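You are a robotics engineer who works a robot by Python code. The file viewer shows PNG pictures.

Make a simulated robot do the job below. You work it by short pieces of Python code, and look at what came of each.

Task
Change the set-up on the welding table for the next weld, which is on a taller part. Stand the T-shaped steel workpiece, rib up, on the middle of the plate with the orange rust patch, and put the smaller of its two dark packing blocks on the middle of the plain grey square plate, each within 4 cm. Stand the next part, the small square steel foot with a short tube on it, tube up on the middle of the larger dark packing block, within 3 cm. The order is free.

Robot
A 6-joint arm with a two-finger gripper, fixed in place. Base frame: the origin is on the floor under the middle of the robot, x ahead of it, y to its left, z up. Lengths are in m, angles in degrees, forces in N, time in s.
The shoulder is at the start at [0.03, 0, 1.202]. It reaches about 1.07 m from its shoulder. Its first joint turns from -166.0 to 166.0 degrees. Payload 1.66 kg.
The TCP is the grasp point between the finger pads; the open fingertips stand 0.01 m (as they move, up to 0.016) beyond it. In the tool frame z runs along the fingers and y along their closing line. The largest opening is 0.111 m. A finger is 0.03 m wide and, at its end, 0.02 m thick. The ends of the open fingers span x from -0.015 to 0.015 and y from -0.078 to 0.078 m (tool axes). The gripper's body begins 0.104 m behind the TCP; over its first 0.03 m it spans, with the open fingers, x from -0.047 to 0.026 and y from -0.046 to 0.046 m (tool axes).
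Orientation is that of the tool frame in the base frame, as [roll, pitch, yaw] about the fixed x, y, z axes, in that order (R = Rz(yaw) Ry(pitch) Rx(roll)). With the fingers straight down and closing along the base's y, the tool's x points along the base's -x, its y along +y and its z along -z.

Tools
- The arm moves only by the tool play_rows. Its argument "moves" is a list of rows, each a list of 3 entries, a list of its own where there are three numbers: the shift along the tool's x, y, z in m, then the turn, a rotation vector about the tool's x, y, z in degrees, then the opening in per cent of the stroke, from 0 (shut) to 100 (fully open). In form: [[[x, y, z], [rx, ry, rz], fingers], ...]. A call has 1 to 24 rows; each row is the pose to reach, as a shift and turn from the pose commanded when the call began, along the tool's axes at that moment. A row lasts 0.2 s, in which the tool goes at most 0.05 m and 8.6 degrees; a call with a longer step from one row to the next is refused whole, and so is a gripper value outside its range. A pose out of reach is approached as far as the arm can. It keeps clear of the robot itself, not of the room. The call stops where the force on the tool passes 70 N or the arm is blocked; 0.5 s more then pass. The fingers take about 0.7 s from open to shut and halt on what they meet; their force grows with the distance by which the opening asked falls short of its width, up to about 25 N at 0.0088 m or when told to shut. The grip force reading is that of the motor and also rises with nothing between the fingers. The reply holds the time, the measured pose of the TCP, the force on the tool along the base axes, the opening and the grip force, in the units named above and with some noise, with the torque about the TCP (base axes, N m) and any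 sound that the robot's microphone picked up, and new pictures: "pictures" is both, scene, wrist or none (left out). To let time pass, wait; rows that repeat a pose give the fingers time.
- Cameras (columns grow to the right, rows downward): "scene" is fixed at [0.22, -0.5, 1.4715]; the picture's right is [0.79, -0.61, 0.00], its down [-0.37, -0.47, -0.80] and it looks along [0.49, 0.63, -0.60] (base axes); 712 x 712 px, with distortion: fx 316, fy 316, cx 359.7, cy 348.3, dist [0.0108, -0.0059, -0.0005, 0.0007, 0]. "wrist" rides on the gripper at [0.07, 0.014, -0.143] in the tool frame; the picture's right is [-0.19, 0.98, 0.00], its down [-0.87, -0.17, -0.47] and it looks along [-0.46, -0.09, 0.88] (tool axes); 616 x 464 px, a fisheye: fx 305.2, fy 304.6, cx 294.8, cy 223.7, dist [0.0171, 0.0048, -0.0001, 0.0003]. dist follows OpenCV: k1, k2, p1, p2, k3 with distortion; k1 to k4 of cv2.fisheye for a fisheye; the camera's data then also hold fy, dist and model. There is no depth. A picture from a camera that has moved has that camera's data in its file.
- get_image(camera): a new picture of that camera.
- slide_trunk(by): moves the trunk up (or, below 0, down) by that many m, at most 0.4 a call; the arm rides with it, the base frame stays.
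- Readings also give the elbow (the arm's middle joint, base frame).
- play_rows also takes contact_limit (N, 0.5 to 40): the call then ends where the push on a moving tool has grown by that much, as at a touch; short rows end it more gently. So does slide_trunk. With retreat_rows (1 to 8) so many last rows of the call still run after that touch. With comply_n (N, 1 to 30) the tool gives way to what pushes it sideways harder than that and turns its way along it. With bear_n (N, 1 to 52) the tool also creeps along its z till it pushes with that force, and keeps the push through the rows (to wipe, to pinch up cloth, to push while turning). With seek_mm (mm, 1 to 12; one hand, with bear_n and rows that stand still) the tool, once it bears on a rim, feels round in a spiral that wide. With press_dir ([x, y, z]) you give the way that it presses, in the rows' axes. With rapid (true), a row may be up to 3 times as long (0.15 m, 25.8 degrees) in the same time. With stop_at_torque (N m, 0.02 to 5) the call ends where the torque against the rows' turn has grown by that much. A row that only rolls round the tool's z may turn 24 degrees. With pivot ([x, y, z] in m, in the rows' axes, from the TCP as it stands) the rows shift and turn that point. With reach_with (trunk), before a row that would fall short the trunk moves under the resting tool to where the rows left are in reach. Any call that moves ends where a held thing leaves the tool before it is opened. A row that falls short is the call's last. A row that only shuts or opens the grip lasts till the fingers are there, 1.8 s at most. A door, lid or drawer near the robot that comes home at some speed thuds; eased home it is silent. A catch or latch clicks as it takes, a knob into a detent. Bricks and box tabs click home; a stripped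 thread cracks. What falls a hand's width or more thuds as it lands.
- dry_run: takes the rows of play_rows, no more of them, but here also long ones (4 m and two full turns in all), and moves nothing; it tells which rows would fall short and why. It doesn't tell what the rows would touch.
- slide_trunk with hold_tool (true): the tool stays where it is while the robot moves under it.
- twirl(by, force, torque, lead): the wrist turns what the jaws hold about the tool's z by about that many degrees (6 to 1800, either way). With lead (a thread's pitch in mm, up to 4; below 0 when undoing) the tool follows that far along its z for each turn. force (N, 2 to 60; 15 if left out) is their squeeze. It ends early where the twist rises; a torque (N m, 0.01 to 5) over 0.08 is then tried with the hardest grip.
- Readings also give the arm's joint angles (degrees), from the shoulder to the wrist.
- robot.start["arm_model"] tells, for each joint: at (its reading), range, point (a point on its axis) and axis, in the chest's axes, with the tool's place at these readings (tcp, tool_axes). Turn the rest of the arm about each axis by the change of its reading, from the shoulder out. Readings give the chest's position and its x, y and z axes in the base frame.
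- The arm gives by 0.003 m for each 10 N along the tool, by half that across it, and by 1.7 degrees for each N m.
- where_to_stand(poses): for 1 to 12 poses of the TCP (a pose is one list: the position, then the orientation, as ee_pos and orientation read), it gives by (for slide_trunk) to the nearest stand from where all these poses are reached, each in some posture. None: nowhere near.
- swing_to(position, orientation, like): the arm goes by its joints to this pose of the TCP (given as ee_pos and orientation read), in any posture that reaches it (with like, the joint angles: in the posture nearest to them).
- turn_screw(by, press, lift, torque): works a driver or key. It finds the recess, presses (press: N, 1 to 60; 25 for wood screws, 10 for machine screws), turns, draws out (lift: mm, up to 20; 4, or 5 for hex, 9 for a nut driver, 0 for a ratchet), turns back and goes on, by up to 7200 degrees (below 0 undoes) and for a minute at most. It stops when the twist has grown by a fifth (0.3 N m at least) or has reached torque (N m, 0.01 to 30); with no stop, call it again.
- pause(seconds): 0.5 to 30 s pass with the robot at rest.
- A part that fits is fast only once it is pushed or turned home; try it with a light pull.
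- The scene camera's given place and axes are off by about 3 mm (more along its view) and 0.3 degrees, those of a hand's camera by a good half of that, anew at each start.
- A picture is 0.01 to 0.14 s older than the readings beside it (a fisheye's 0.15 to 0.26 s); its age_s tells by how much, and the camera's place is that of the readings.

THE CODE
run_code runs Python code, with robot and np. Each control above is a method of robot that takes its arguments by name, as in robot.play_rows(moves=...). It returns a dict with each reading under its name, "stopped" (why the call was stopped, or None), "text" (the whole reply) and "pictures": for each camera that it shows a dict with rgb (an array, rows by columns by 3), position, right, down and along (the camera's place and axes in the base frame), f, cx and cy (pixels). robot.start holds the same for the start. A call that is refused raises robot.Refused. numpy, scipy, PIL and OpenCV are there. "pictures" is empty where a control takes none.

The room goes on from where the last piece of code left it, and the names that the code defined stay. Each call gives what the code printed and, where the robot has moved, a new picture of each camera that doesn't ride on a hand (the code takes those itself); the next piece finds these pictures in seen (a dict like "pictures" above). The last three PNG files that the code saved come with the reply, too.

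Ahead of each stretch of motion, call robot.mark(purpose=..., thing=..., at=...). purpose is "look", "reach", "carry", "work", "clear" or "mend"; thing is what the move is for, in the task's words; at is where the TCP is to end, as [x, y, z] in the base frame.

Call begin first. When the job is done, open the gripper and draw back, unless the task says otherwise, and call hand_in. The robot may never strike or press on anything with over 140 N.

Request:
begin()

```text
The code runs in /workdir/runs/start0.
time_s: 0.0
ee_pos: [0.3632, -0.026, 1.258]
orientation: [179.9, -0.1, 179.9]
ft_force: [0.9, -0.4, 0.2]
wrist_torque: [0.03, 0.03, 0.01]
finger_gap: 0.1108
grip_force: 0.1
joint angles: [4.6, -16.5, 0.0, 99.0, 0.0, 90.0, -4.6]
elbow: [-0.0759, 0.0067, 1.5609]
trunk travel left (down, up): [-0.2, 0.39]
chest position: [0.0004, -0.0004, 1.2023]
chest axes: [[1.0, -0.0002, 0.0], [0.0002, 1.0, 0.0], [0.0, 0.0, 1.0]]
at 0 s; pictures: scene
```

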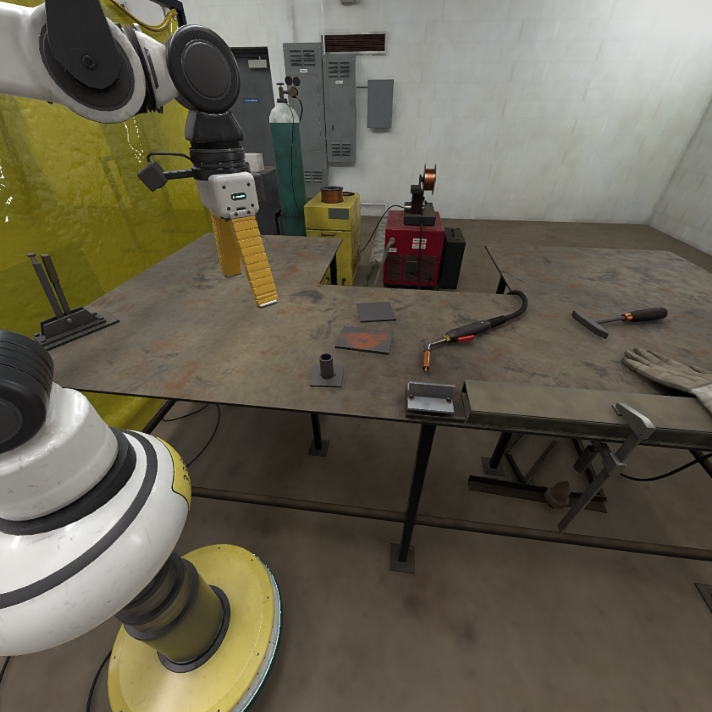

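```python
from PIL import Image
import cv2
print({k:v for k,v in robot.start.items() if k not in ('pictures',)})
s=robot.get_image(camera='scene'); w=robot.get_image(camera='wrist')
print(s.keys())
S=s['pictures']['scene']; W=w['pictures']['wrist']
for P in (S,W): print({k:v for k,v in P.items() if k!='rgb'})
def crop(P,x0,y0,x1,y1,sc,name):
    im=Image.fromarray(P['rgb']).crop((x0,y0,x1,y1)).resize(((x1-x0)*sc,(y1-y0)*sc),Image.LANCZOS); im.save(name)
crop(S,290,280,490,440,5,'a.png')
crop(S,395,370,475,430,12,'b.png')
crop(W,0,0,616,464,2,'c.png')
```

```text
{'stopped': None, 'text': 'time_s: 0.0\nee_pos: [0.3632, -0.026, 1.258]\norientation: [179.9, -0.1, 179.9]\nft_force: [0.9, -0.4, 0.2]\nwrist_torque: [0.03, 0.03, 0.01]\nfinger_gap: 0.1108\ngrip_force: 0.1\njoint angles: [4.6, -16.5, 0.0, 99.0, 0.0, 90.0, -4.6]\nelbow: [-0.0759, 0.0067, 1.5609]\ntrunk travel left (down, up): [-0.2, 0.39]\nchest position: [0.0004, -0.0004, 1.2023]\nchest axes: [[1.0, -0.0002, 0.0], [0.0002, 1.0, 0.0], [0.0, 0.0, 1.0]]', 'time_s': 0.0, 'ee_pos': [0.3632, -0.026, 1.258], 'orientation': [179.9, -0.1, 179.9], 'ft_force': [0.9, -0.4, 0.2], 'wrist_torque': [0.03, 0.03, 0.01], 'finger_gap': 0.1108, 'grip_force': 0.1, 'joint angles': [4.6, -16.5, 0.0, 99.0, 0.0, 90.0, -4.6], 'elbow': [-0.0759, 0.0067, 1.5609], 'trunk travel left (down, up)': [-0.2, 0.39], 'chest position': [0.0004, -0.0004, 1.2023], 'chest axes': [[1.0, -0.0002, 0.0], [0.0002, 1.0, 0.0], [0.0, 0.0, 1.0]], 'arm_model': {'at': [4.59, -16.52, 0.0, 99.0, 0.0, 90.0, -4.58], 'range': [[-164.0, 164.0], [-52.0, 84.0], [0.0, 0.0], [28.0, 167.0], [-164.0, 164.0], [-115.0, 115.0], [-172.0, 172.0]], 'point': [[0.03, 0.0, -0.1675], [0.03, 0.0, 0.0], [-0.0018, 0.0026, 0.1077], [-0.0761, 0.0085, 0.3589], [0.2641, -0.0188, 0.3049], [0.3638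, -0.0268, 0.3049], [0.3638, -0.0268, 0.2399]], 'axis': [[0.0, 0.0, -1.0], [0.0, 0.0, 0.0], [0.0, 0.0, 0.0], [0.0, 0.0, 0.0], [0.9968, -0.08, 0.0], [0.08, 0.9968, -0.0001], [0.0, -0.0001, -1.0]], 'slides': [False, False, False, False, False, False, False], 'tcp': [0.3638, -0.0268, 0.055], 'tool_axes': [[-1.0, 0.0002, 0.0], [0.0002, 1.0, -0.0001], [0.0, -0.0001, -1.0]]}}
dict_keys(['stopped', 'text', 'taken', 'pictures'])
{'position': array([ 0.22  , -0.5   ,  1.4715]), 'right': array([ 0.7887, -0.6148,  0.    ]), 'down': array([-0.3671, -0.4709, -0.8022]), 'along': array([ 0.4932,  0.6327, -0.597 ]), 'f': 316.0, 'cx': 359.7, 'cy': 348.3, 'fy': 316.0, 'dist': array([ 0.0108, -0.0059, -0.0005,  0.0007,  0.    ]), 'model': 'radial', 'age_s': 0.09}
{'position': array([ 0.2936, -0.0144,  1.3996]), 'right': array([ 0.1898,  0.9818, -0.0011]), 'down': array([ 0.8656, -0.1667,  0.4721]), 'along': array([ 0.4634, -0.0905, -0.8815]), 'f': 305.2, 'cx': 294.8, 'cy': 223.7, 'fy': 304.6, 'dist': array([ 0.0171,  0.0048, -0.0001,  0.0003]), 'model': 'fisheye', 'age_s': 0.193}
at 0 s; pictures: a.png, b.png, c.png
```

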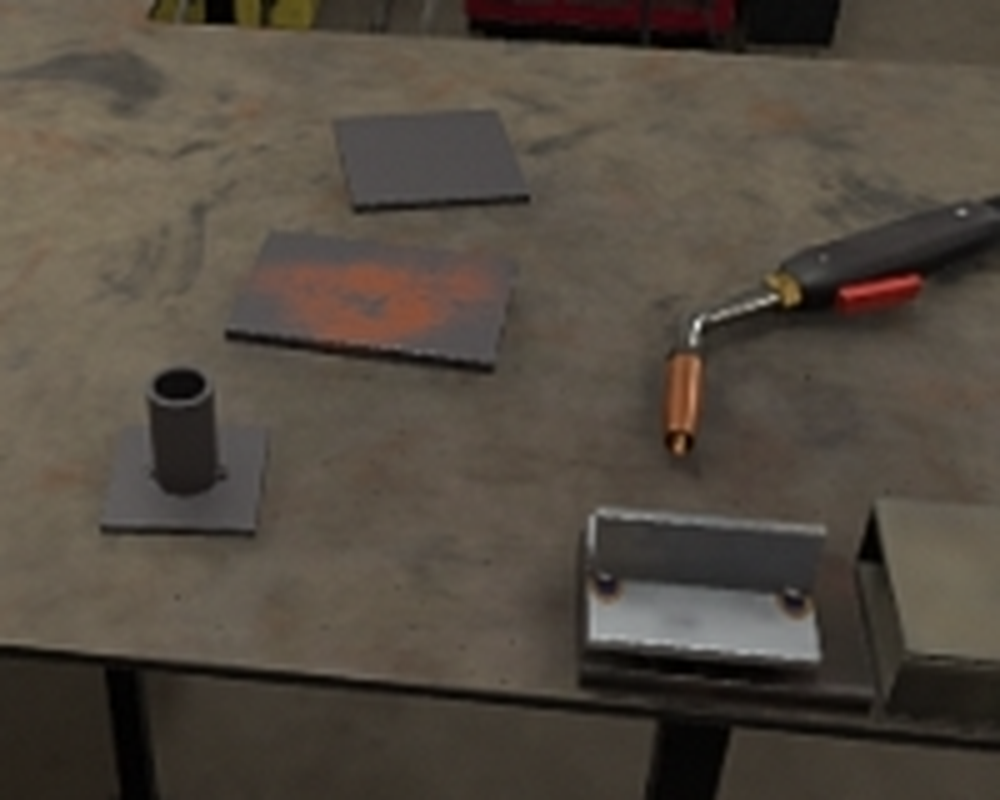

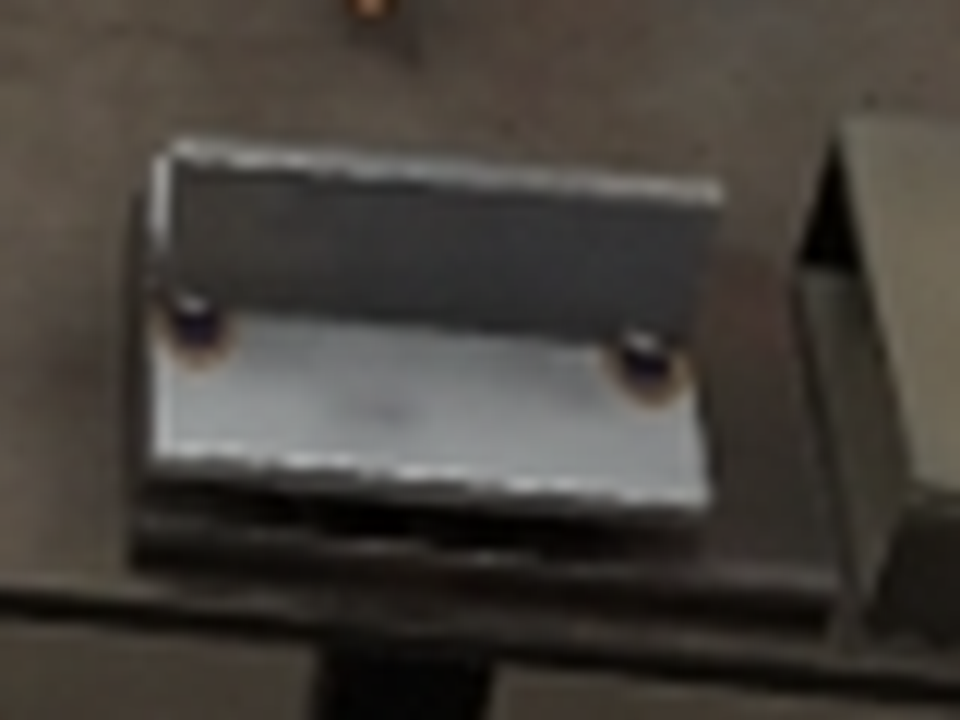

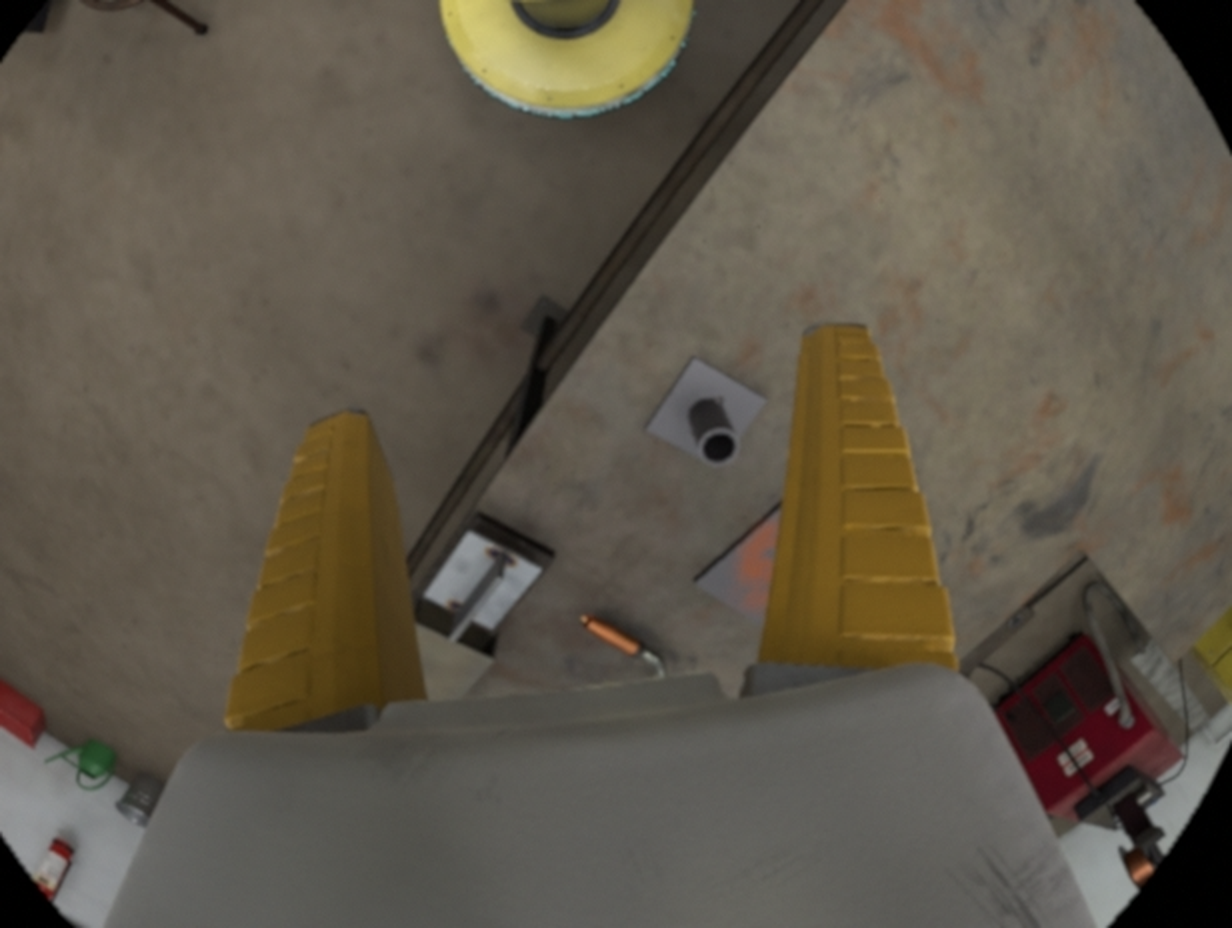

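```python
from PIL import ImageDraw
def avg(cam,n=8):
    ps=[robot.get_image(camera=cam)['pictures'][cam] for i in range(n)]
    P=dict(ps[-1]); P['rgb']=np.clip(np.mean([p['rgb'].astype(float) for p in ps],0),0,255).round().astype(np.uint8)
    for k in ('position','right','down','along'): P[k]=np.mean([p[k] for p in ps],0)
    return P
S0=avg('scene'); W0=avg('wrist')
def KD(P): return np.array([[P['f'],0,P['cx']],[0,P['fy'],P['cy']],[0,0,1.]]),np.array(P['dist'],float)
def RC(P): return np.array([P['right'],P['down'],P['along']]).T
def ray(P,uv):
    K,D=KD(P); p=np.array(uv,float).reshape(1,1,2)
    q=(cv2.fisheye.undistortPoints(p,K,D) if P['model']=='fisheye' else cv2.undistortPoints(p,K,D)).ravel()
    d=RC(P)@np.array([q[0],q[1],1]); return np.array(P['position']),d/np.linalg.norm(d)
def proj(P,X):
    K,D=KD(P); X=np.atleast_2d(X).astype(float); c=(X-P['position'])@np.linalg.inv(RC(P)).T
    if P['model']=='fisheye': return cv2.fisheye.projectPoints(c.reshape(-1,1,3),np.zeros(3),np.zeros(3),K,D)[0].reshape(-1,2)
    return cv2.projectPoints(c.reshape(-1,1,3),np.zeros(3),np.zeros(3),K,D)[0].reshape(-1,2)
def onz(P,uv,z):
    o,d=ray(P,uv); return o+d*(z-o[2])/d[2]
def tri(*obs):
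    A=np.zeros((3,3));b=np.zeros(3);rs=[ray(P,uv) for P,uv in obs]
    for o,d in rs:
        M=np.eye(3)-np.outer(d,d);A+=M;b+=M@o
    X=np.linalg.solve(A,b)
    return X,[round(float(np.linalg.norm(np.cross(X-o,d))),4) for o,d in rs]
def view(P,x0,y0,x1,y1,sc,name,gam=1.0,pts=None,lines=None,step=10):
    a=(255*(P['rgb']/255.)**gam).astype(np.uint8)
    im=Image.fromarray(a).crop((x0,y0,x1,y1)).resize(((x1-x0)*sc,(y1-y0)*sc),Image.BICUBIC)
    d=ImageDraw.Draw(im); T=lambda u,v:((u-x0+.5)*sc,(v-y0+.5)*sc)
    for u in range(-(-x0//step)*step,x1,step):
        X=T(u,0)[0]; d.line([X,0,X,8],fill='yellow'); d.text((X+2,8),str(u),fill='yellow')
    for v in range(-(-y0//step)*step,y1,step):
        Y=T(0,v)[1]; d.line([0,Y,8,Y],fill='yellow'); d.text((10,Y-5),str(v),fill='yellow')
    if pts is not None:
        for p in pts:
            X,Y=T(*p); d.ellipse([X-2,Y-2,X+2,Y+2],outline='lime')
    if lines is not None:
        for L in lines:
            d.line([T(*p) for p in L],fill='lime')
    im.save(name)
np.set_printoptions(precision=4,suppress=True)
view(S0,300,295,410,395,10,'a.png',0.8)
view(W0,310,170,410,320,8,'b.png',0.9)
view(W0,195,245,295,345,10,'c.png',0.6)
```

```text
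at 0 s; pictures: a.png, b.png, c.png
```

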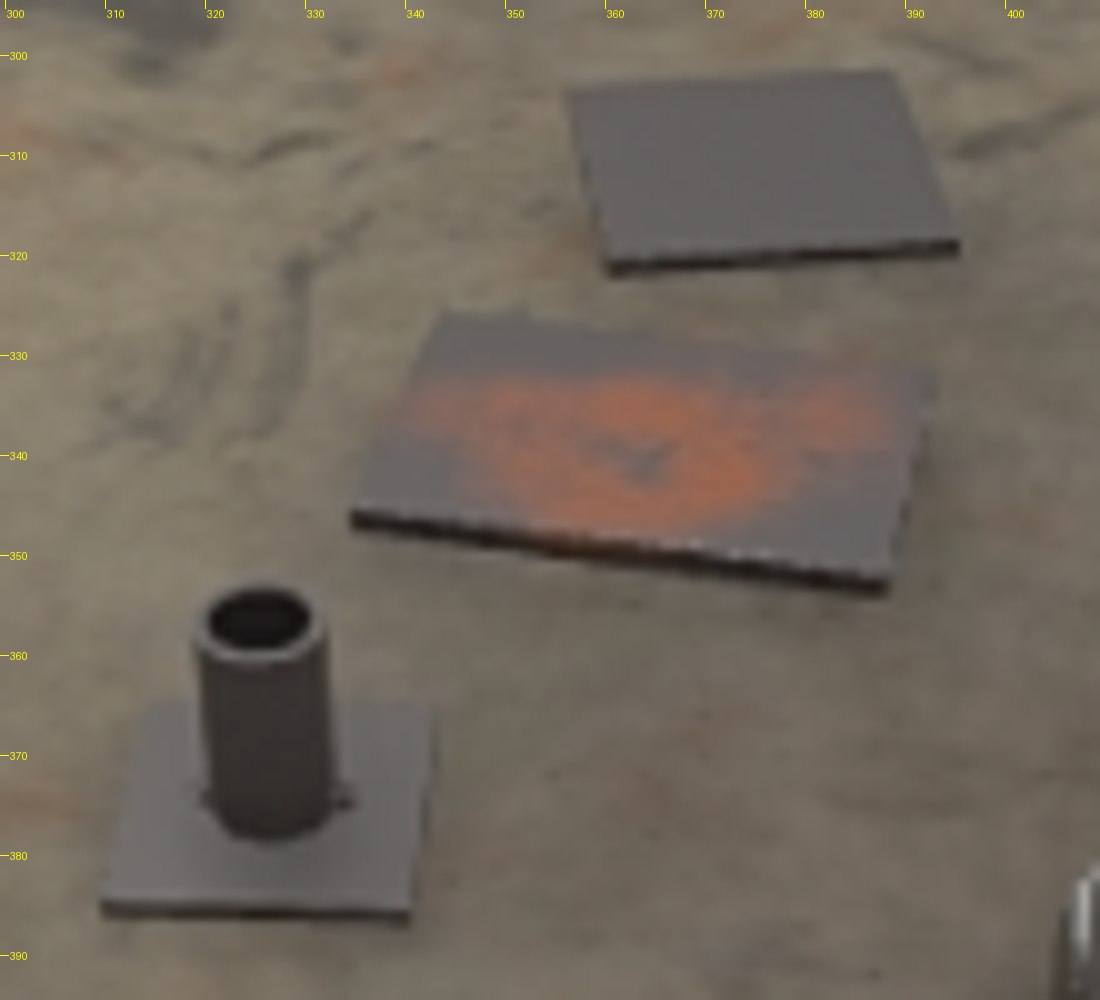

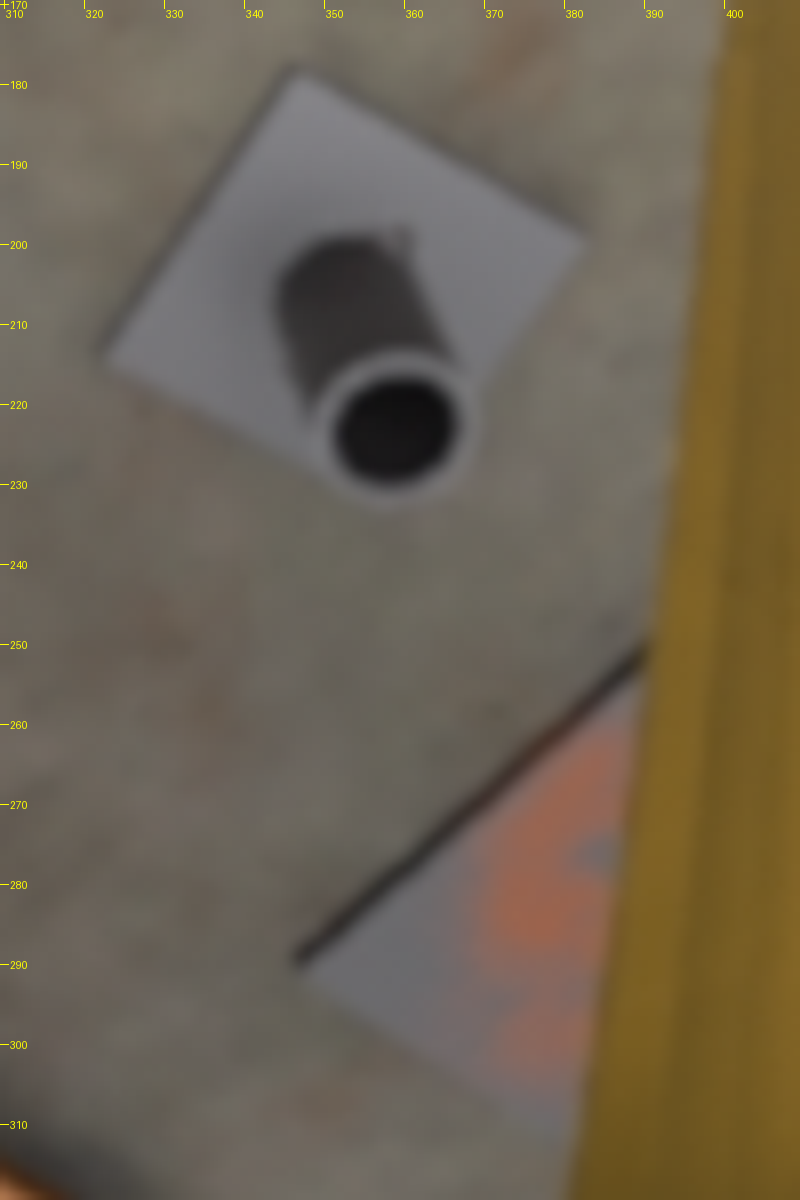

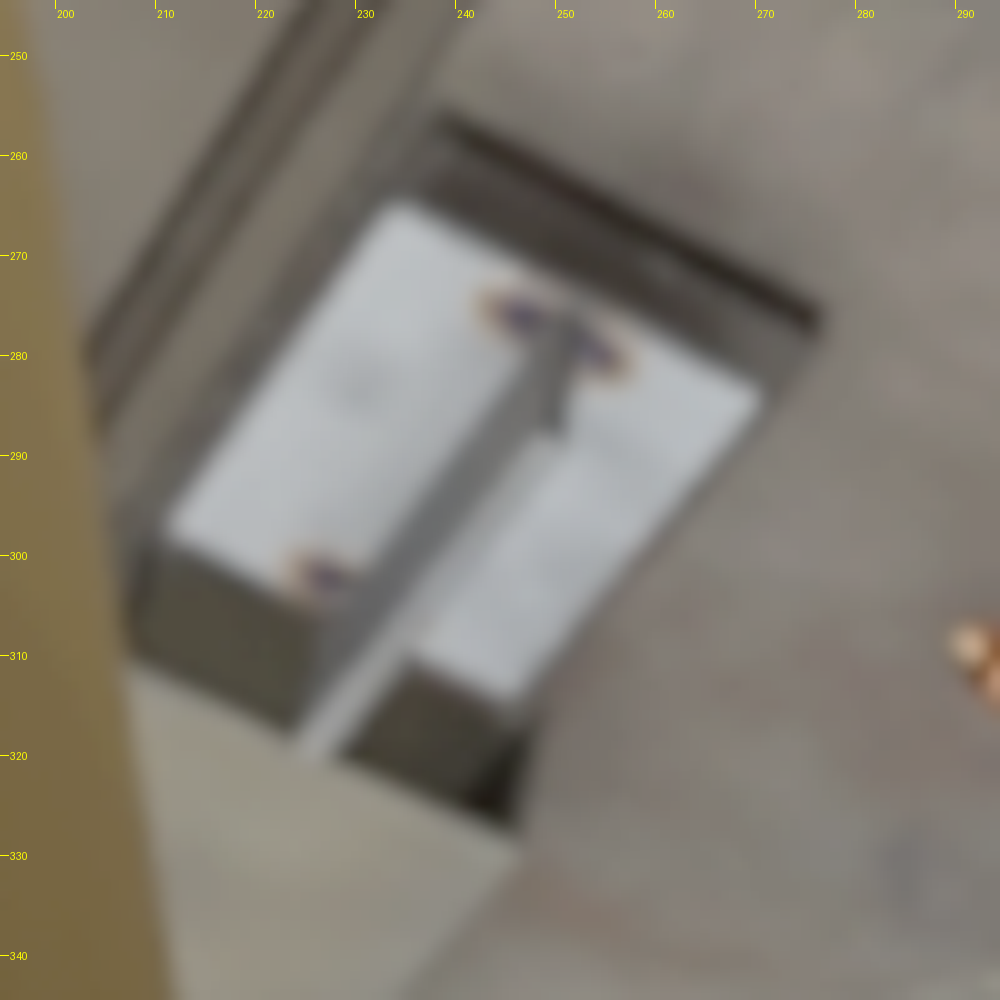

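```python
view(S0,398,372,478,428,14,'a.png',0.55)
print('tube top',tri((S0,(325.5,356.4)),(W0,(358.8,223.2))))
print('foot c1',tri((S0,(309.7,384.3)),(W0,(346.5,177.9))))
print('foot c2',tri((S0,(340.5,385.1)),(W0,(322.5,214.3))))
print('foot c3',tri((S0,(314,364.6)),(W0,(383,199.6))))
print('rust c',tri((S0,(388.4,352.1)),(W0,(347,291))))
print('T c1',tri((S0,(407.3,409.3)),(W0,(233.8,264.3))))
print('T c2',tri((S0,(453.8,411.5)),(W0,(210.7,297.2))))
print('rib 1',tri((S0,(409,381.8)),(W0,(249.5,288.3))))
print('rib 2',tri((S0,(454.7,385.5)),(W0,(225.5,320))))
```

```text
tube top (array([0.5322, 0.0414, 0.9841]), [0.0019, 0.0019])
foot c1 (array([0.4773, 0.0373, 0.924 ]), [0.0022, 0.0022])
foot c2 (array([ 0.537 , -0.0124,  0.9235]), [0.0021, 0.0021])
foot c3 (array([0.5269, 0.0966, 0.9249]), [0.0013, 0.0013])
rust c (array([0.7209, 0.0125, 0.9256]), [0.0025, 0.0025])
T c1 (array([ 0.5948, -0.1877,  0.9482]), [0.0014, 0.0014])
T c2 (array([ 0.6631, -0.2578,  0.9546]), [0.0027, 0.0027])
rib 1 (array([ 0.6221, -0.1591,  0.9925]), [0.0026, 0.0026])
rib 2 (array([ 0.6929, -0.2287,  0.9926]), [0.002, 0.002])
at 0 s; pictures: a.png
```

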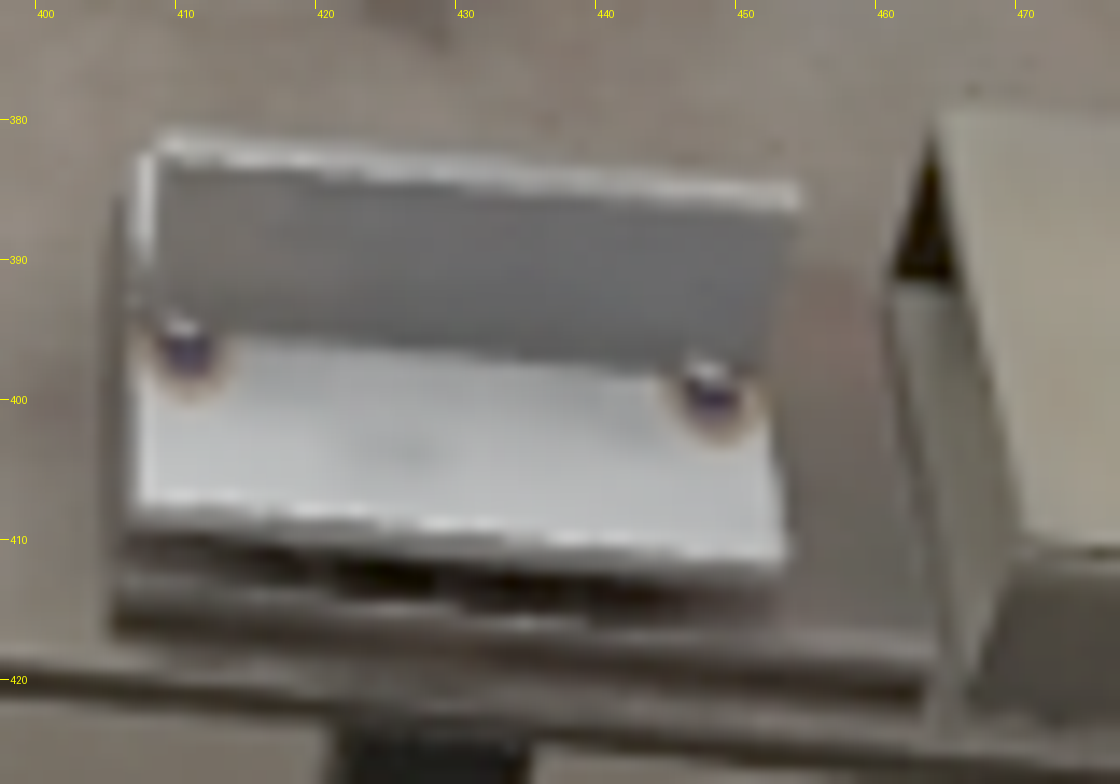

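```python
def quad(P,uvs,z):
    X=np.array([onz(P,u,z) for u in uvs]); 
    e=np.roll(X,-1,0)-X
    print(X,'\n ctr',X.mean(0),'len',np.linalg.norm(e,axis=1),'ang',np.degrees(np.arctan2(e[:,1],e[:,0])))
    return X
print('rust');rust=quad(S0,[(334.5,345.2),(388.5,352.1),(393.3,331.3),(343.7,325.4)],0.926)
print('grey');grey=quad(S0,[(360.3,320.3),(395.6,318.2),(388.6,301.5),(356.2,303.3)],0.925)
print('foot');foot=quad(S0,[(309.7,384.3),(340.5,385.1),(343.2,365.2),(314,364.6)],0.924)
print('T');TT=quad(W0,[(233.8,264.3),(210.7,297.2),(246,314.7),(270.7,283.8)],0.953)
print('T c1',tri((S0,(407.3,407.8)),(W0,(233.8,264.3))))
print('big c1',tri((S0,(405.3,413.8)),(W0,(237,257.5))))
print('big c2',tri((S0,(405.7,385.3)),(W0,(276.7,279))))
print('chan1',tri((S0,(464.5,379)),(W0,(247,329))))
print('torch tip',tri((S0,(425.5,369.5)),(W0,(291.3,309))))
print([onz(S0,u,0.972) for u in [(464.5,379),(470.5,410.5)]])
```

```text
rust
[[0.6218 0.1355 0.926 ]
 [0.7241 0.0135 0.926 ]
 [0.8078 0.0837 0.926 ]
 [0.7058 0.2065 0.926 ]] 
 ctr [0.7149 0.1098 0.926 ] len [0.1593 0.1092 0.1596 0.11  ] ang [ -50.0121   40.0418  129.7089 -139.7892]
grey
[[0.7678 0.1996 0.925 ]
 [0.8684 0.1379 0.925 ]
 [0.928  0.2384 0.925 ]
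 [0.8275 0.2998 0.925 ]] 
 ctr [0.8479 0.2189 0.925 ] len [0.118  0.1168 0.1177 0.1166] ang [ -31.5174   59.3222  148.5872 -120.7864]
foot
[[ 0.4797  0.0379  0.924 ]
 [ 0.5392 -0.0121  0.924 ]
 [ 0.5899  0.0473  0.924 ]
 [ 0.5289  0.098   0.924 ]] 
 ctr [0.5344 0.0428 0.924 ] len [0.0777 0.0781 0.0794 0.0777] ang [ -40.0865   49.4868  140.2321 -129.273 ]
T
[[ 0.59   -0.1855  0.953 ]
 [ 0.661  -0.2576  0.953 ]
 [ 0.7191 -0.1998  0.953 ]
 [ 0.6463 -0.1293  0.953 ]] 
 ctr [ 0.6541 -0.1931  0.953 ] len [0.1012 0.082  0.1014 0.0795] ang [ -45.4696   44.8159  135.9486 -135.1041]
T c1 (array([ 0.5942, -0.1868,  0.9514]), [0.0026, 0.0026])
big c1 (array([ 0.5936, -0.184 ,  0.9302]), [0.0023, 0.0023])
big c2 (array([ 0.6564, -0.1207,  0.9329]), [0.0031, 0.0031])
chan1 (array([ 0.7621, -0.2095,  0.9579]), [0.0033, 0.0033])
torch tip (array([ 0.7415, -0.1087,  0.932 ]), [0.0021, 0.0021])
[array([ 0.7519, -0.2162,  0.972 ]), array([ 0.6813, -0.2849,  0.972 ])]
at 0 s; pictures: none, as the robot has not moved
```

```python
from scipy.spatial.transform import Rotation as Rot, Slerp
def Rdown(yaw,tilt=0.):
    # yaw: heading of -tool x (forward); tilt: fingers lean forward (about tool y)
    R0=np.diag([-1.,1,-1])
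    return Rot.from_euler('z',yaw,degrees=True)*Rot.from_euler('y',-tilt,degrees=True)*Rot.from_matrix(R0)
def eul(R): return R.as_euler('xyz',degrees=True).round(2).tolist()
print(Rdown(0,20).as_matrix())
def wts(p,R):
    try:
        r=robot.where_to_stand(poses=[list(map(float,p))+eul(R)]); return r['text']
    except robot.Refused as e: return 'refused '+str(e)
print('T',wts([0.656,-0.194,0.975],Rdown(-45)))
print('rust',wts([0.715,0.11,0.955],Rdown(-50)))
for yaw in (15,45):
  for t in (0,10,15,20,25,30):
    print('grey',yaw,t,wts([0.848,0.219,0.94],Rdown(yaw,t)))
```

```text
[[-0.9397  0.      0.342 ]
 [ 0.      1.      0.    ]
 [-0.342   0.     -0.9397]]
T by: 0.0
rust by: 0.0
grey 15 0 by: None
grey 15 10 by: None
grey 15 15 by: None
grey 15 20 by: 0.0
grey 15 25 by: 0.0
grey 15 30 by: 0.0
grey 45 0 by: None
grey 45 10 by: None
grey 45 15 by: None
grey 45 20 by: 0.0
grey 45 25 by: 0.0
grey 45 30 by: 0.0
at 0 s; pictures: scene
```

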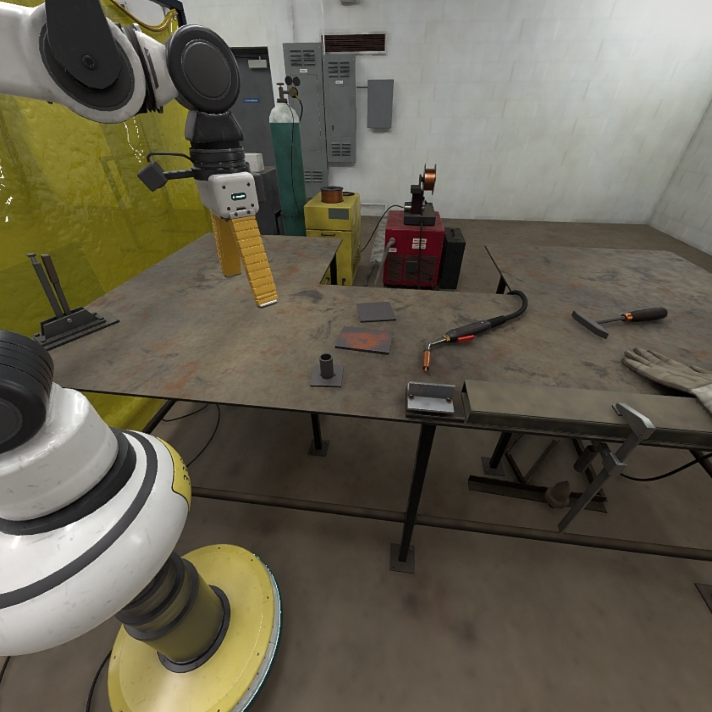

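```python
cur={'p':np.array([0.3638,-0.0268,1.2575]),'R':Rdown(0),'g':100.}
def show(r):
    print({k:r.get(k) for k in ('stopped','time_s','ee_pos','orientation','ft_force','wrist_torque','finger_gap','grip_force','joint angles')})
    for l in r['text'].split('\n'):
        if 'sound' in l or 'short' in l or 'heard' in l: print(l)
def torows(poses):
    Ri=cur['R'].inv()
    return [[Ri.apply(p-cur['p']).tolist(),(Ri*R).as_rotvec(degrees=True).tolist(),float(g)] for p,R,g in poses]
def play(poses,**kw):
    r=robot.play_rows(moves=torows(poses),**kw)
    p,R,g=poses[-1]
    cur.update(p=np.array(p),R=R,g=g)
    if r['stopped']: cur['p']=np.array(r['ee_pos'])
    show(r); return r
def path(way,R1=None,g1=None,n=None,vmax=0.042,rwin=(0,1),gwin=(0,1),rad=0.04):
    R0=cur['R'];g0=cur['g'];R1=R0 if R1 is None else R1;g1=g0 if g1 is None else g1
    pts=[cur['p']]+[np.array(w,float) for w in way]
    D=[pts[0]]
    for i in range(1,len(pts)-1):
        a,b,c=pts[i-1:i+2];la=np.linalg.norm(b-a);lc=np.linalg.norm(c-b)
        s=b+(a-b)/la*min(rad,la*.5);e=b+(c-b)/lc*min(rad,lc*.5)
        for t in np.linspace(0,1,15): D.append((1-t)**2*s+2*t*(1-t)*b+t*t*e)
    D.append(pts[-1]);D=np.array(D);L=np.r_[0,np.cumsum(np.linalg.norm(np.diff(D,axis=0),axis=1)+1e-9)]
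    sl=Slerp([0,1],Rot.concatenate([R0,R1]))
    def prof(n):
        t=(np.arange(n)+.5)/n;v=np.minimum(1,np.minimum(t,1-t)/.3);v=np.sin(v*np.pi/2);return np.cumsum(v)/v.sum()
    def mk(n):
        out=[]
        for s in prof(n):
            p=np.array([np.interp(s*L[-1],L,D[:,k]) for k in range(3)])
            out.append((p,sl(float(np.clip((s-rwin[0])/(rwin[1]-rwin[0]),0,1))),g0+(g1-g0)*float(np.clip((s-gwin[0])/(gwin[1]-gwin[0]),0,1))))
        return out
    for m in range(n or 2,25):
        o=mk(m);q=[(cur['p'],R0,g0)]+o
        if all(np.linalg.norm(b[0]-a[0])<=vmax and np.degrees((a[1].inv()*b[1]).magnitude())<=8 for a,b in zip(q,q[1:])): return o
    raise ValueError('too long')
Tg=np.array([0.656,-0.194,0.976])
ps=path([[Tg[0],Tg[1],1.05]],Rdown(-45),45)
print(len(ps),robot.dry_run(moves=torows(ps))['text'])
robot.mark(purpose='reach',thing='T-shaped steel workpiece',at=Tg.tolist())
r=play(ps)
W1=avg('wrist',5);S1=avg('scene',4)
view(W1,0,0,616,464,2,'a.png',0.8,step=20)
```

```text
12 every row is in reach
{'stopped': None, 'time_s': 2.9, 'ee_pos': [0.6563, -0.1942, 1.0487], 'orientation': [-179.7, -0.1, 135.1], 'ft_force': [1.2, -0.5, 0.0], 'wrist_torque': [0.01, -0.01, 0.02], 'finger_gap': 0.0519, 'grip_force': 1.8, 'joint angles': [17.1, 43.7, 0.0, 120.2, -0.1, 90.3, 27.7]}
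at 3 s; pictures: scene, a.png
```

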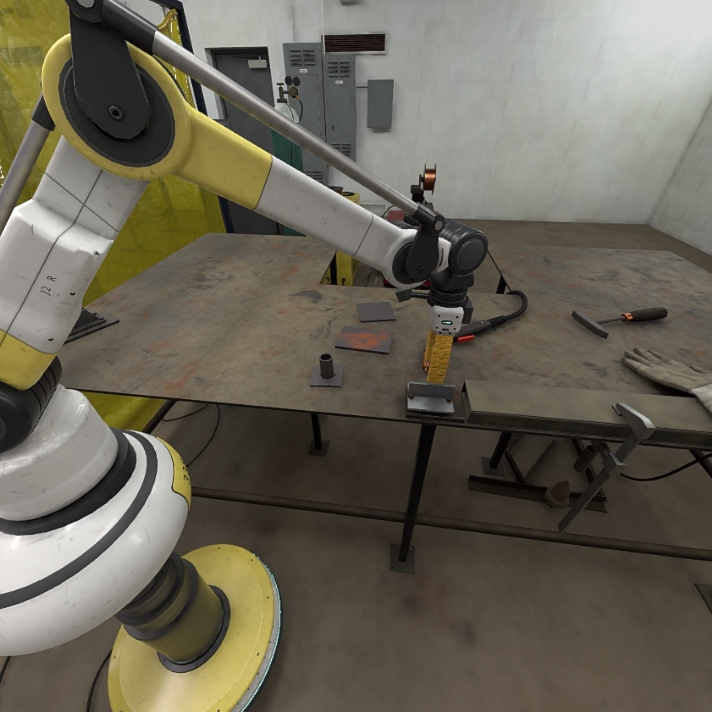

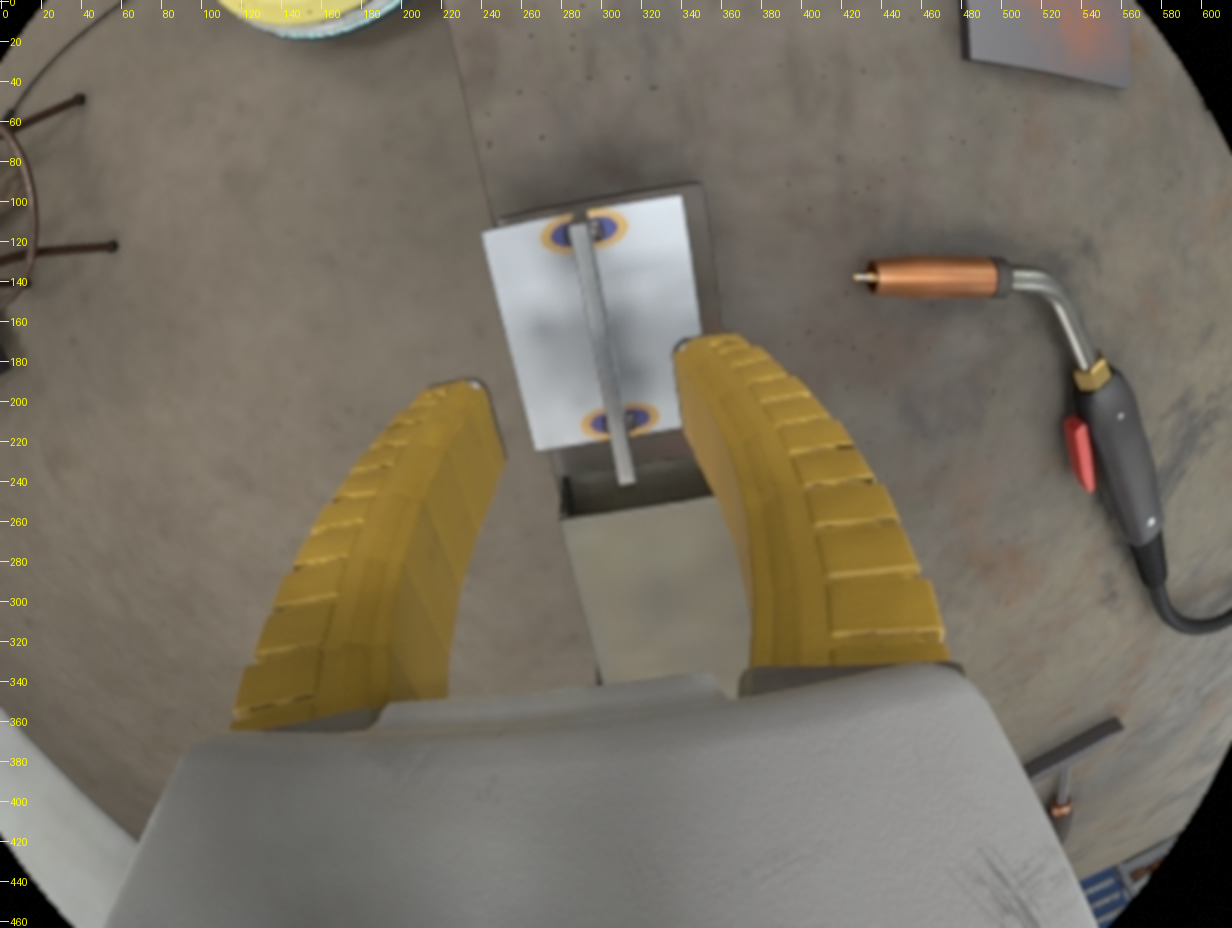

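```python
view(W1,225,80,375,270,6,'a.png',0.7)
print('rib1',tri((W1,(289.3,111.5)),(W0,(249.5,288.3))),tri((W1,(289.3,111.5)),(S0,(408.5,381.8))))
print('rib2',tri((W1,(313,241.3)),(W0,(225.5,320))),tri((W1,(313,241.3)),(S0,(454.7,385.5))))
for a,b in [((240,116),(233.8,264.3)),((267,224.5),(210.7,297.2)),((340.3,96.7),(270.7,283.8))]:
    print(tri((W1,a),(W0,b)))
print(tri((W1,(240,116)),(S0,(407.3,407.8))),tri((W1,(267,224.5)),(S0,(453.8,411.5))))
print('big',tri((W1,(350,91)),(W0,(276.7,279))),tri((W1,(350,91)),(S0,(405.7,385.3))))
```

```text
rib1 (array([ 0.627 , -0.1596,  0.9828]), [0.0023, 0.0023]) (array([ 0.6269, -0.1561,  0.9903]), [0.0006, 0.0006])
rib2 (array([ 0.6999, -0.2323,  0.9821]), [0.001, 0.001]) (array([ 0.6966, -0.2271,  0.9913]), [0.0003, 0.0003])
(array([ 0.5978, -0.1884,  0.9414]), [0.0014, 0.0014])
(array([ 0.6701, -0.2618,  0.9411]), [0.002, 0.002])
(array([ 0.6552, -0.1303,  0.9428]), [0.0019, 0.0019])
(array([ 0.5987, -0.1852,  0.9498]), [0.0001, 0.0001]) (array([ 0.6687, -0.2552,  0.9511]), [0.0009, 0.0009])
big (array([ 0.6622, -0.1209,  0.9216]), [0.0021, 0.0021]) (array([ 0.661 , -0.1194,  0.9325]), [0.0003, 0.0003])
at 3 s; pictures: a.png
```

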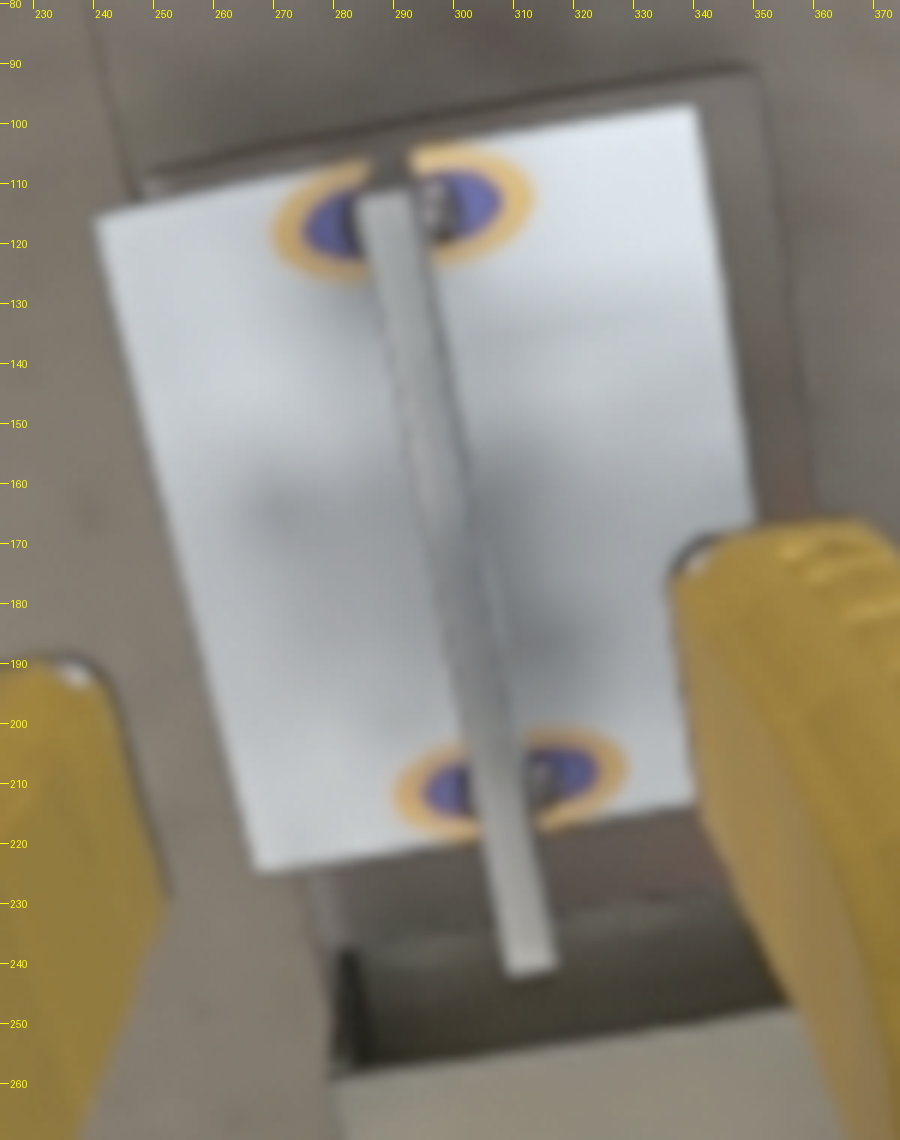

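```python
Tg=np.array([0.6615,-0.1925,0.972])
robot.mark(purpose='reach',thing='T-shaped steel workpiece',at=Tg.tolist())
ps=path([Tg],Rdown(-45.4),35,n=5)
ps+= [(Tg,Rdown(-45.4),0)]
r=play(ps)
W2=avg('wrist',3);S2=avg('scene',4)
view(W2,0,0,616,464,2,'a.png',0.8,step=20)
view(S2,390,340,480,430,10,'b.png',0.7)
```

```text
{'stopped': None, 'time_s': 4.9, 'ee_pos': [0.662, -0.192, 0.9727], 'orientation': [-179.7, -0.1, 134.8], 'ft_force': [1.5, -0.6, 1.4], 'wrist_torque': [0.0, -0.02, 0.02], 'finger_gap': 0.0033, 'grip_force': 23.7, 'joint angles': [16.9, 51.1, 0.0, 128.6, -0.2, 90.2, 28.3]}
at 5 s; pictures: scene, a.png, b.png
```

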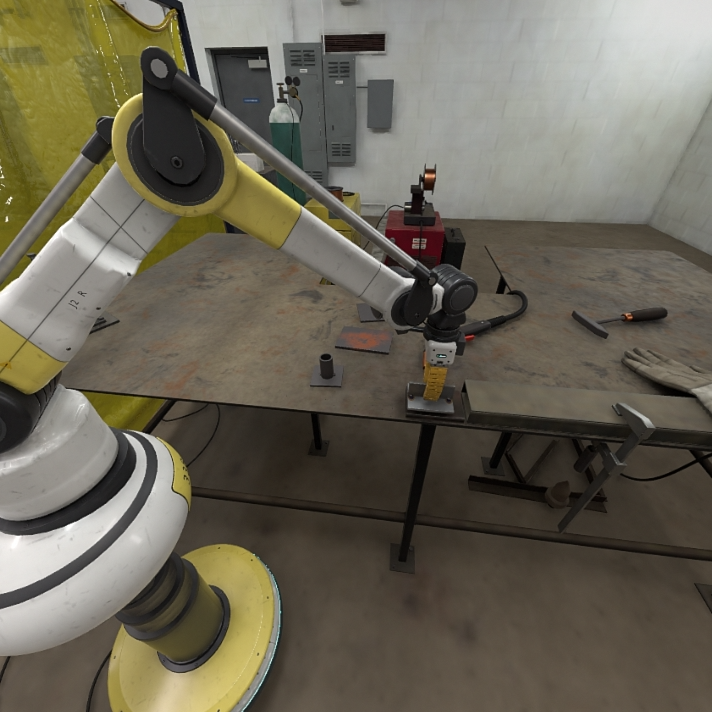

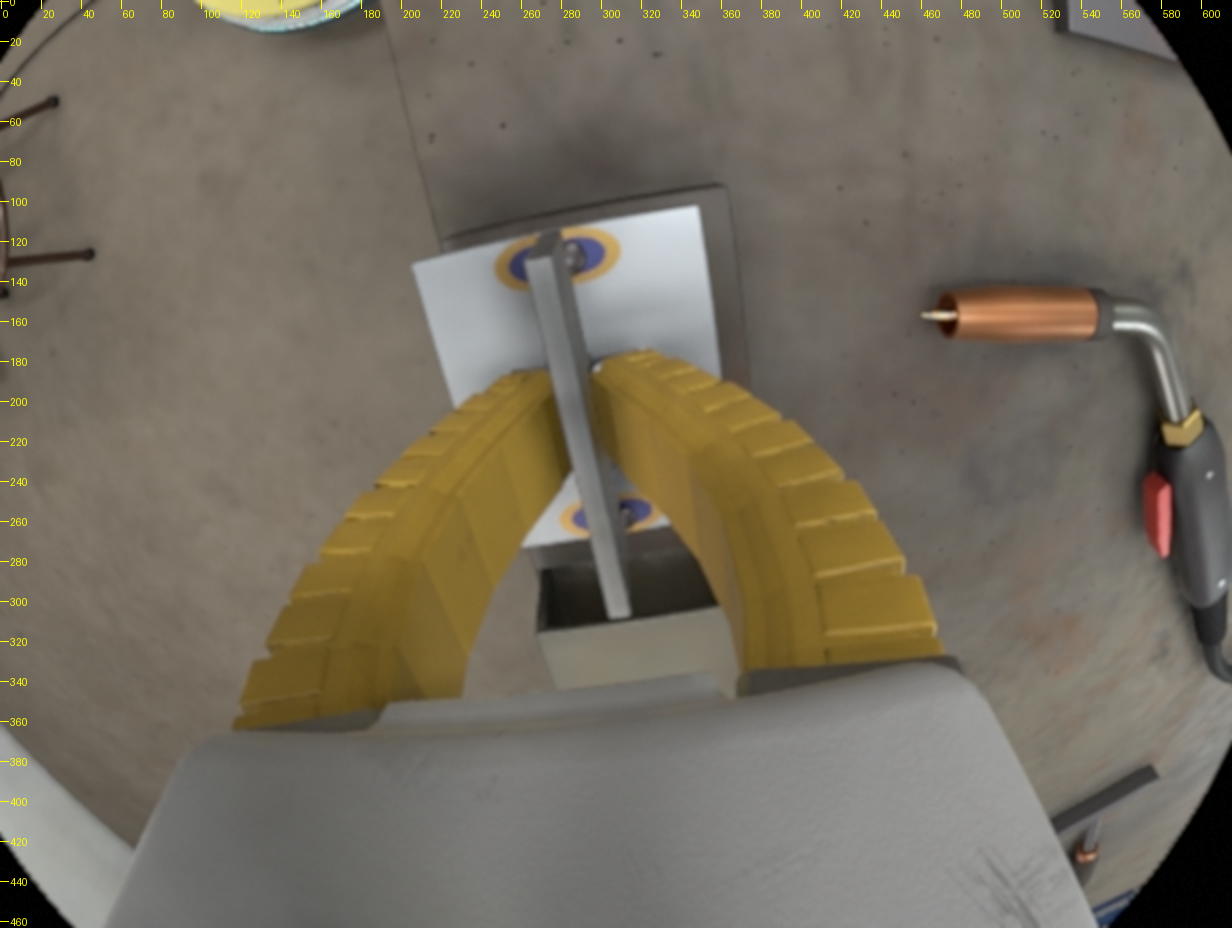

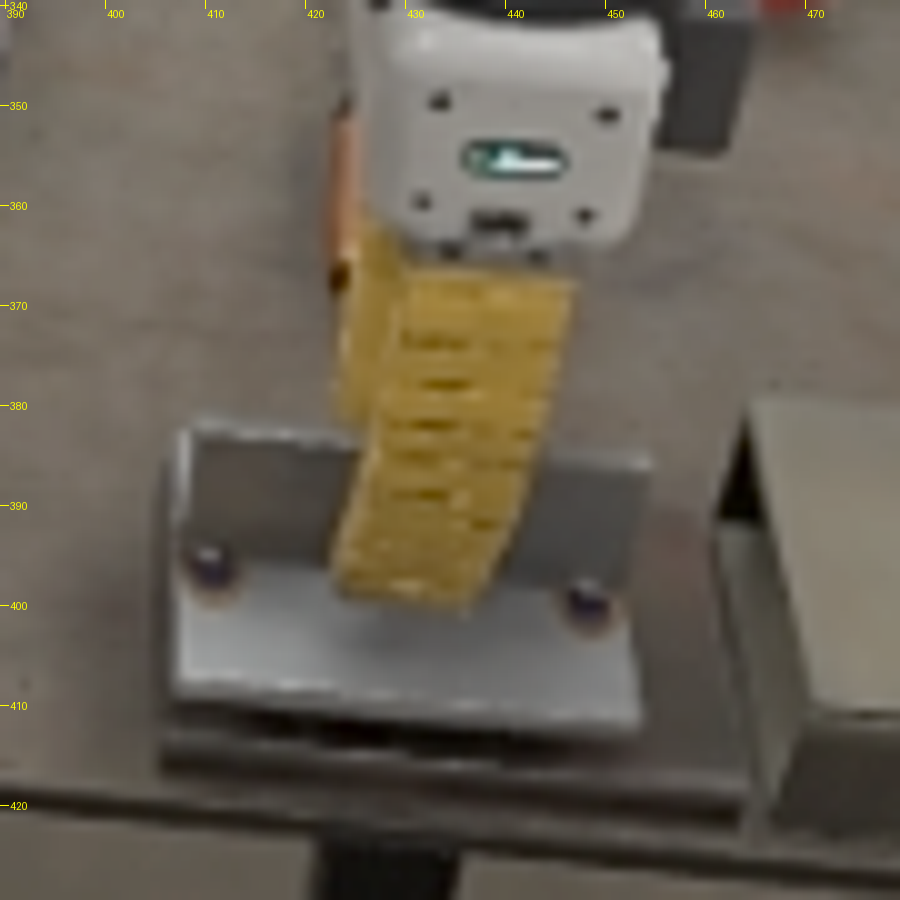

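```python
print(tri((W1,(484,29.3)),(S0,(388.5,352.1))),tri((W1,(563,43)),(S0,(393.3,331.3))))
print(tri((W2,(206,131.5)),(W1,(240,116))),tri((W2,(348.5,102)),(W1,(340.3,96.7))))
Tp=np.array([0.717,0.111,0.954])
ps=path([[Tg[0],Tg[1],1.045],[Tp[0],Tp[1],1.045],[Tp[0],Tp[1],0.975]],Rdown(-50),0,n=17,rwin=(.15,.85),rad=0.045)
print(len(ps),robot.dry_run(moves=torows(ps))['text'])
robot.mark(purpose='carry',thing='T-shaped steel workpiece',at=Tp.tolist())
r=play(ps)
W3=avg('wrist',3);S3=avg('scene',8)
view(W3,0,0,616,464,2,'a.png',0.8,step=20)
view(S3,398,372,478,428,14,'b.png',0.55)
view(S3,310,280,410,370,10,'c.png',0.7)
```

```text
(array([0.7237, 0.0116, 0.9269]), [0.001, 0.001]) (array([0.8005, 0.0762, 0.9328]), [0.0003, 0.0003])
(array([ 0.5992, -0.1842,  0.9548]), [0.0001, 0.0001]) (array([ 0.6572, -0.129 ,  0.9346]), [0.0006, 0.0006])
17 every row is in reach
{'stopped': None, 'time_s': 8.7, 'ee_pos': [0.7188, 0.1116, 0.9732], 'orientation': [-180.0, -0.2, 130.2], 'ft_force': [-1.3, 0.3, -5.3], 'wrist_torque': [0.01, 0.02, -0.03], 'finger_gap': 0.0008, 'grip_force': 22.9, 'joint angles': [-9.1, 55.5, 0.0, 123.5, 0.1, 90.1, 58.9]}
at 9 s; pictures: scene, a.png, b.png, c.png
```

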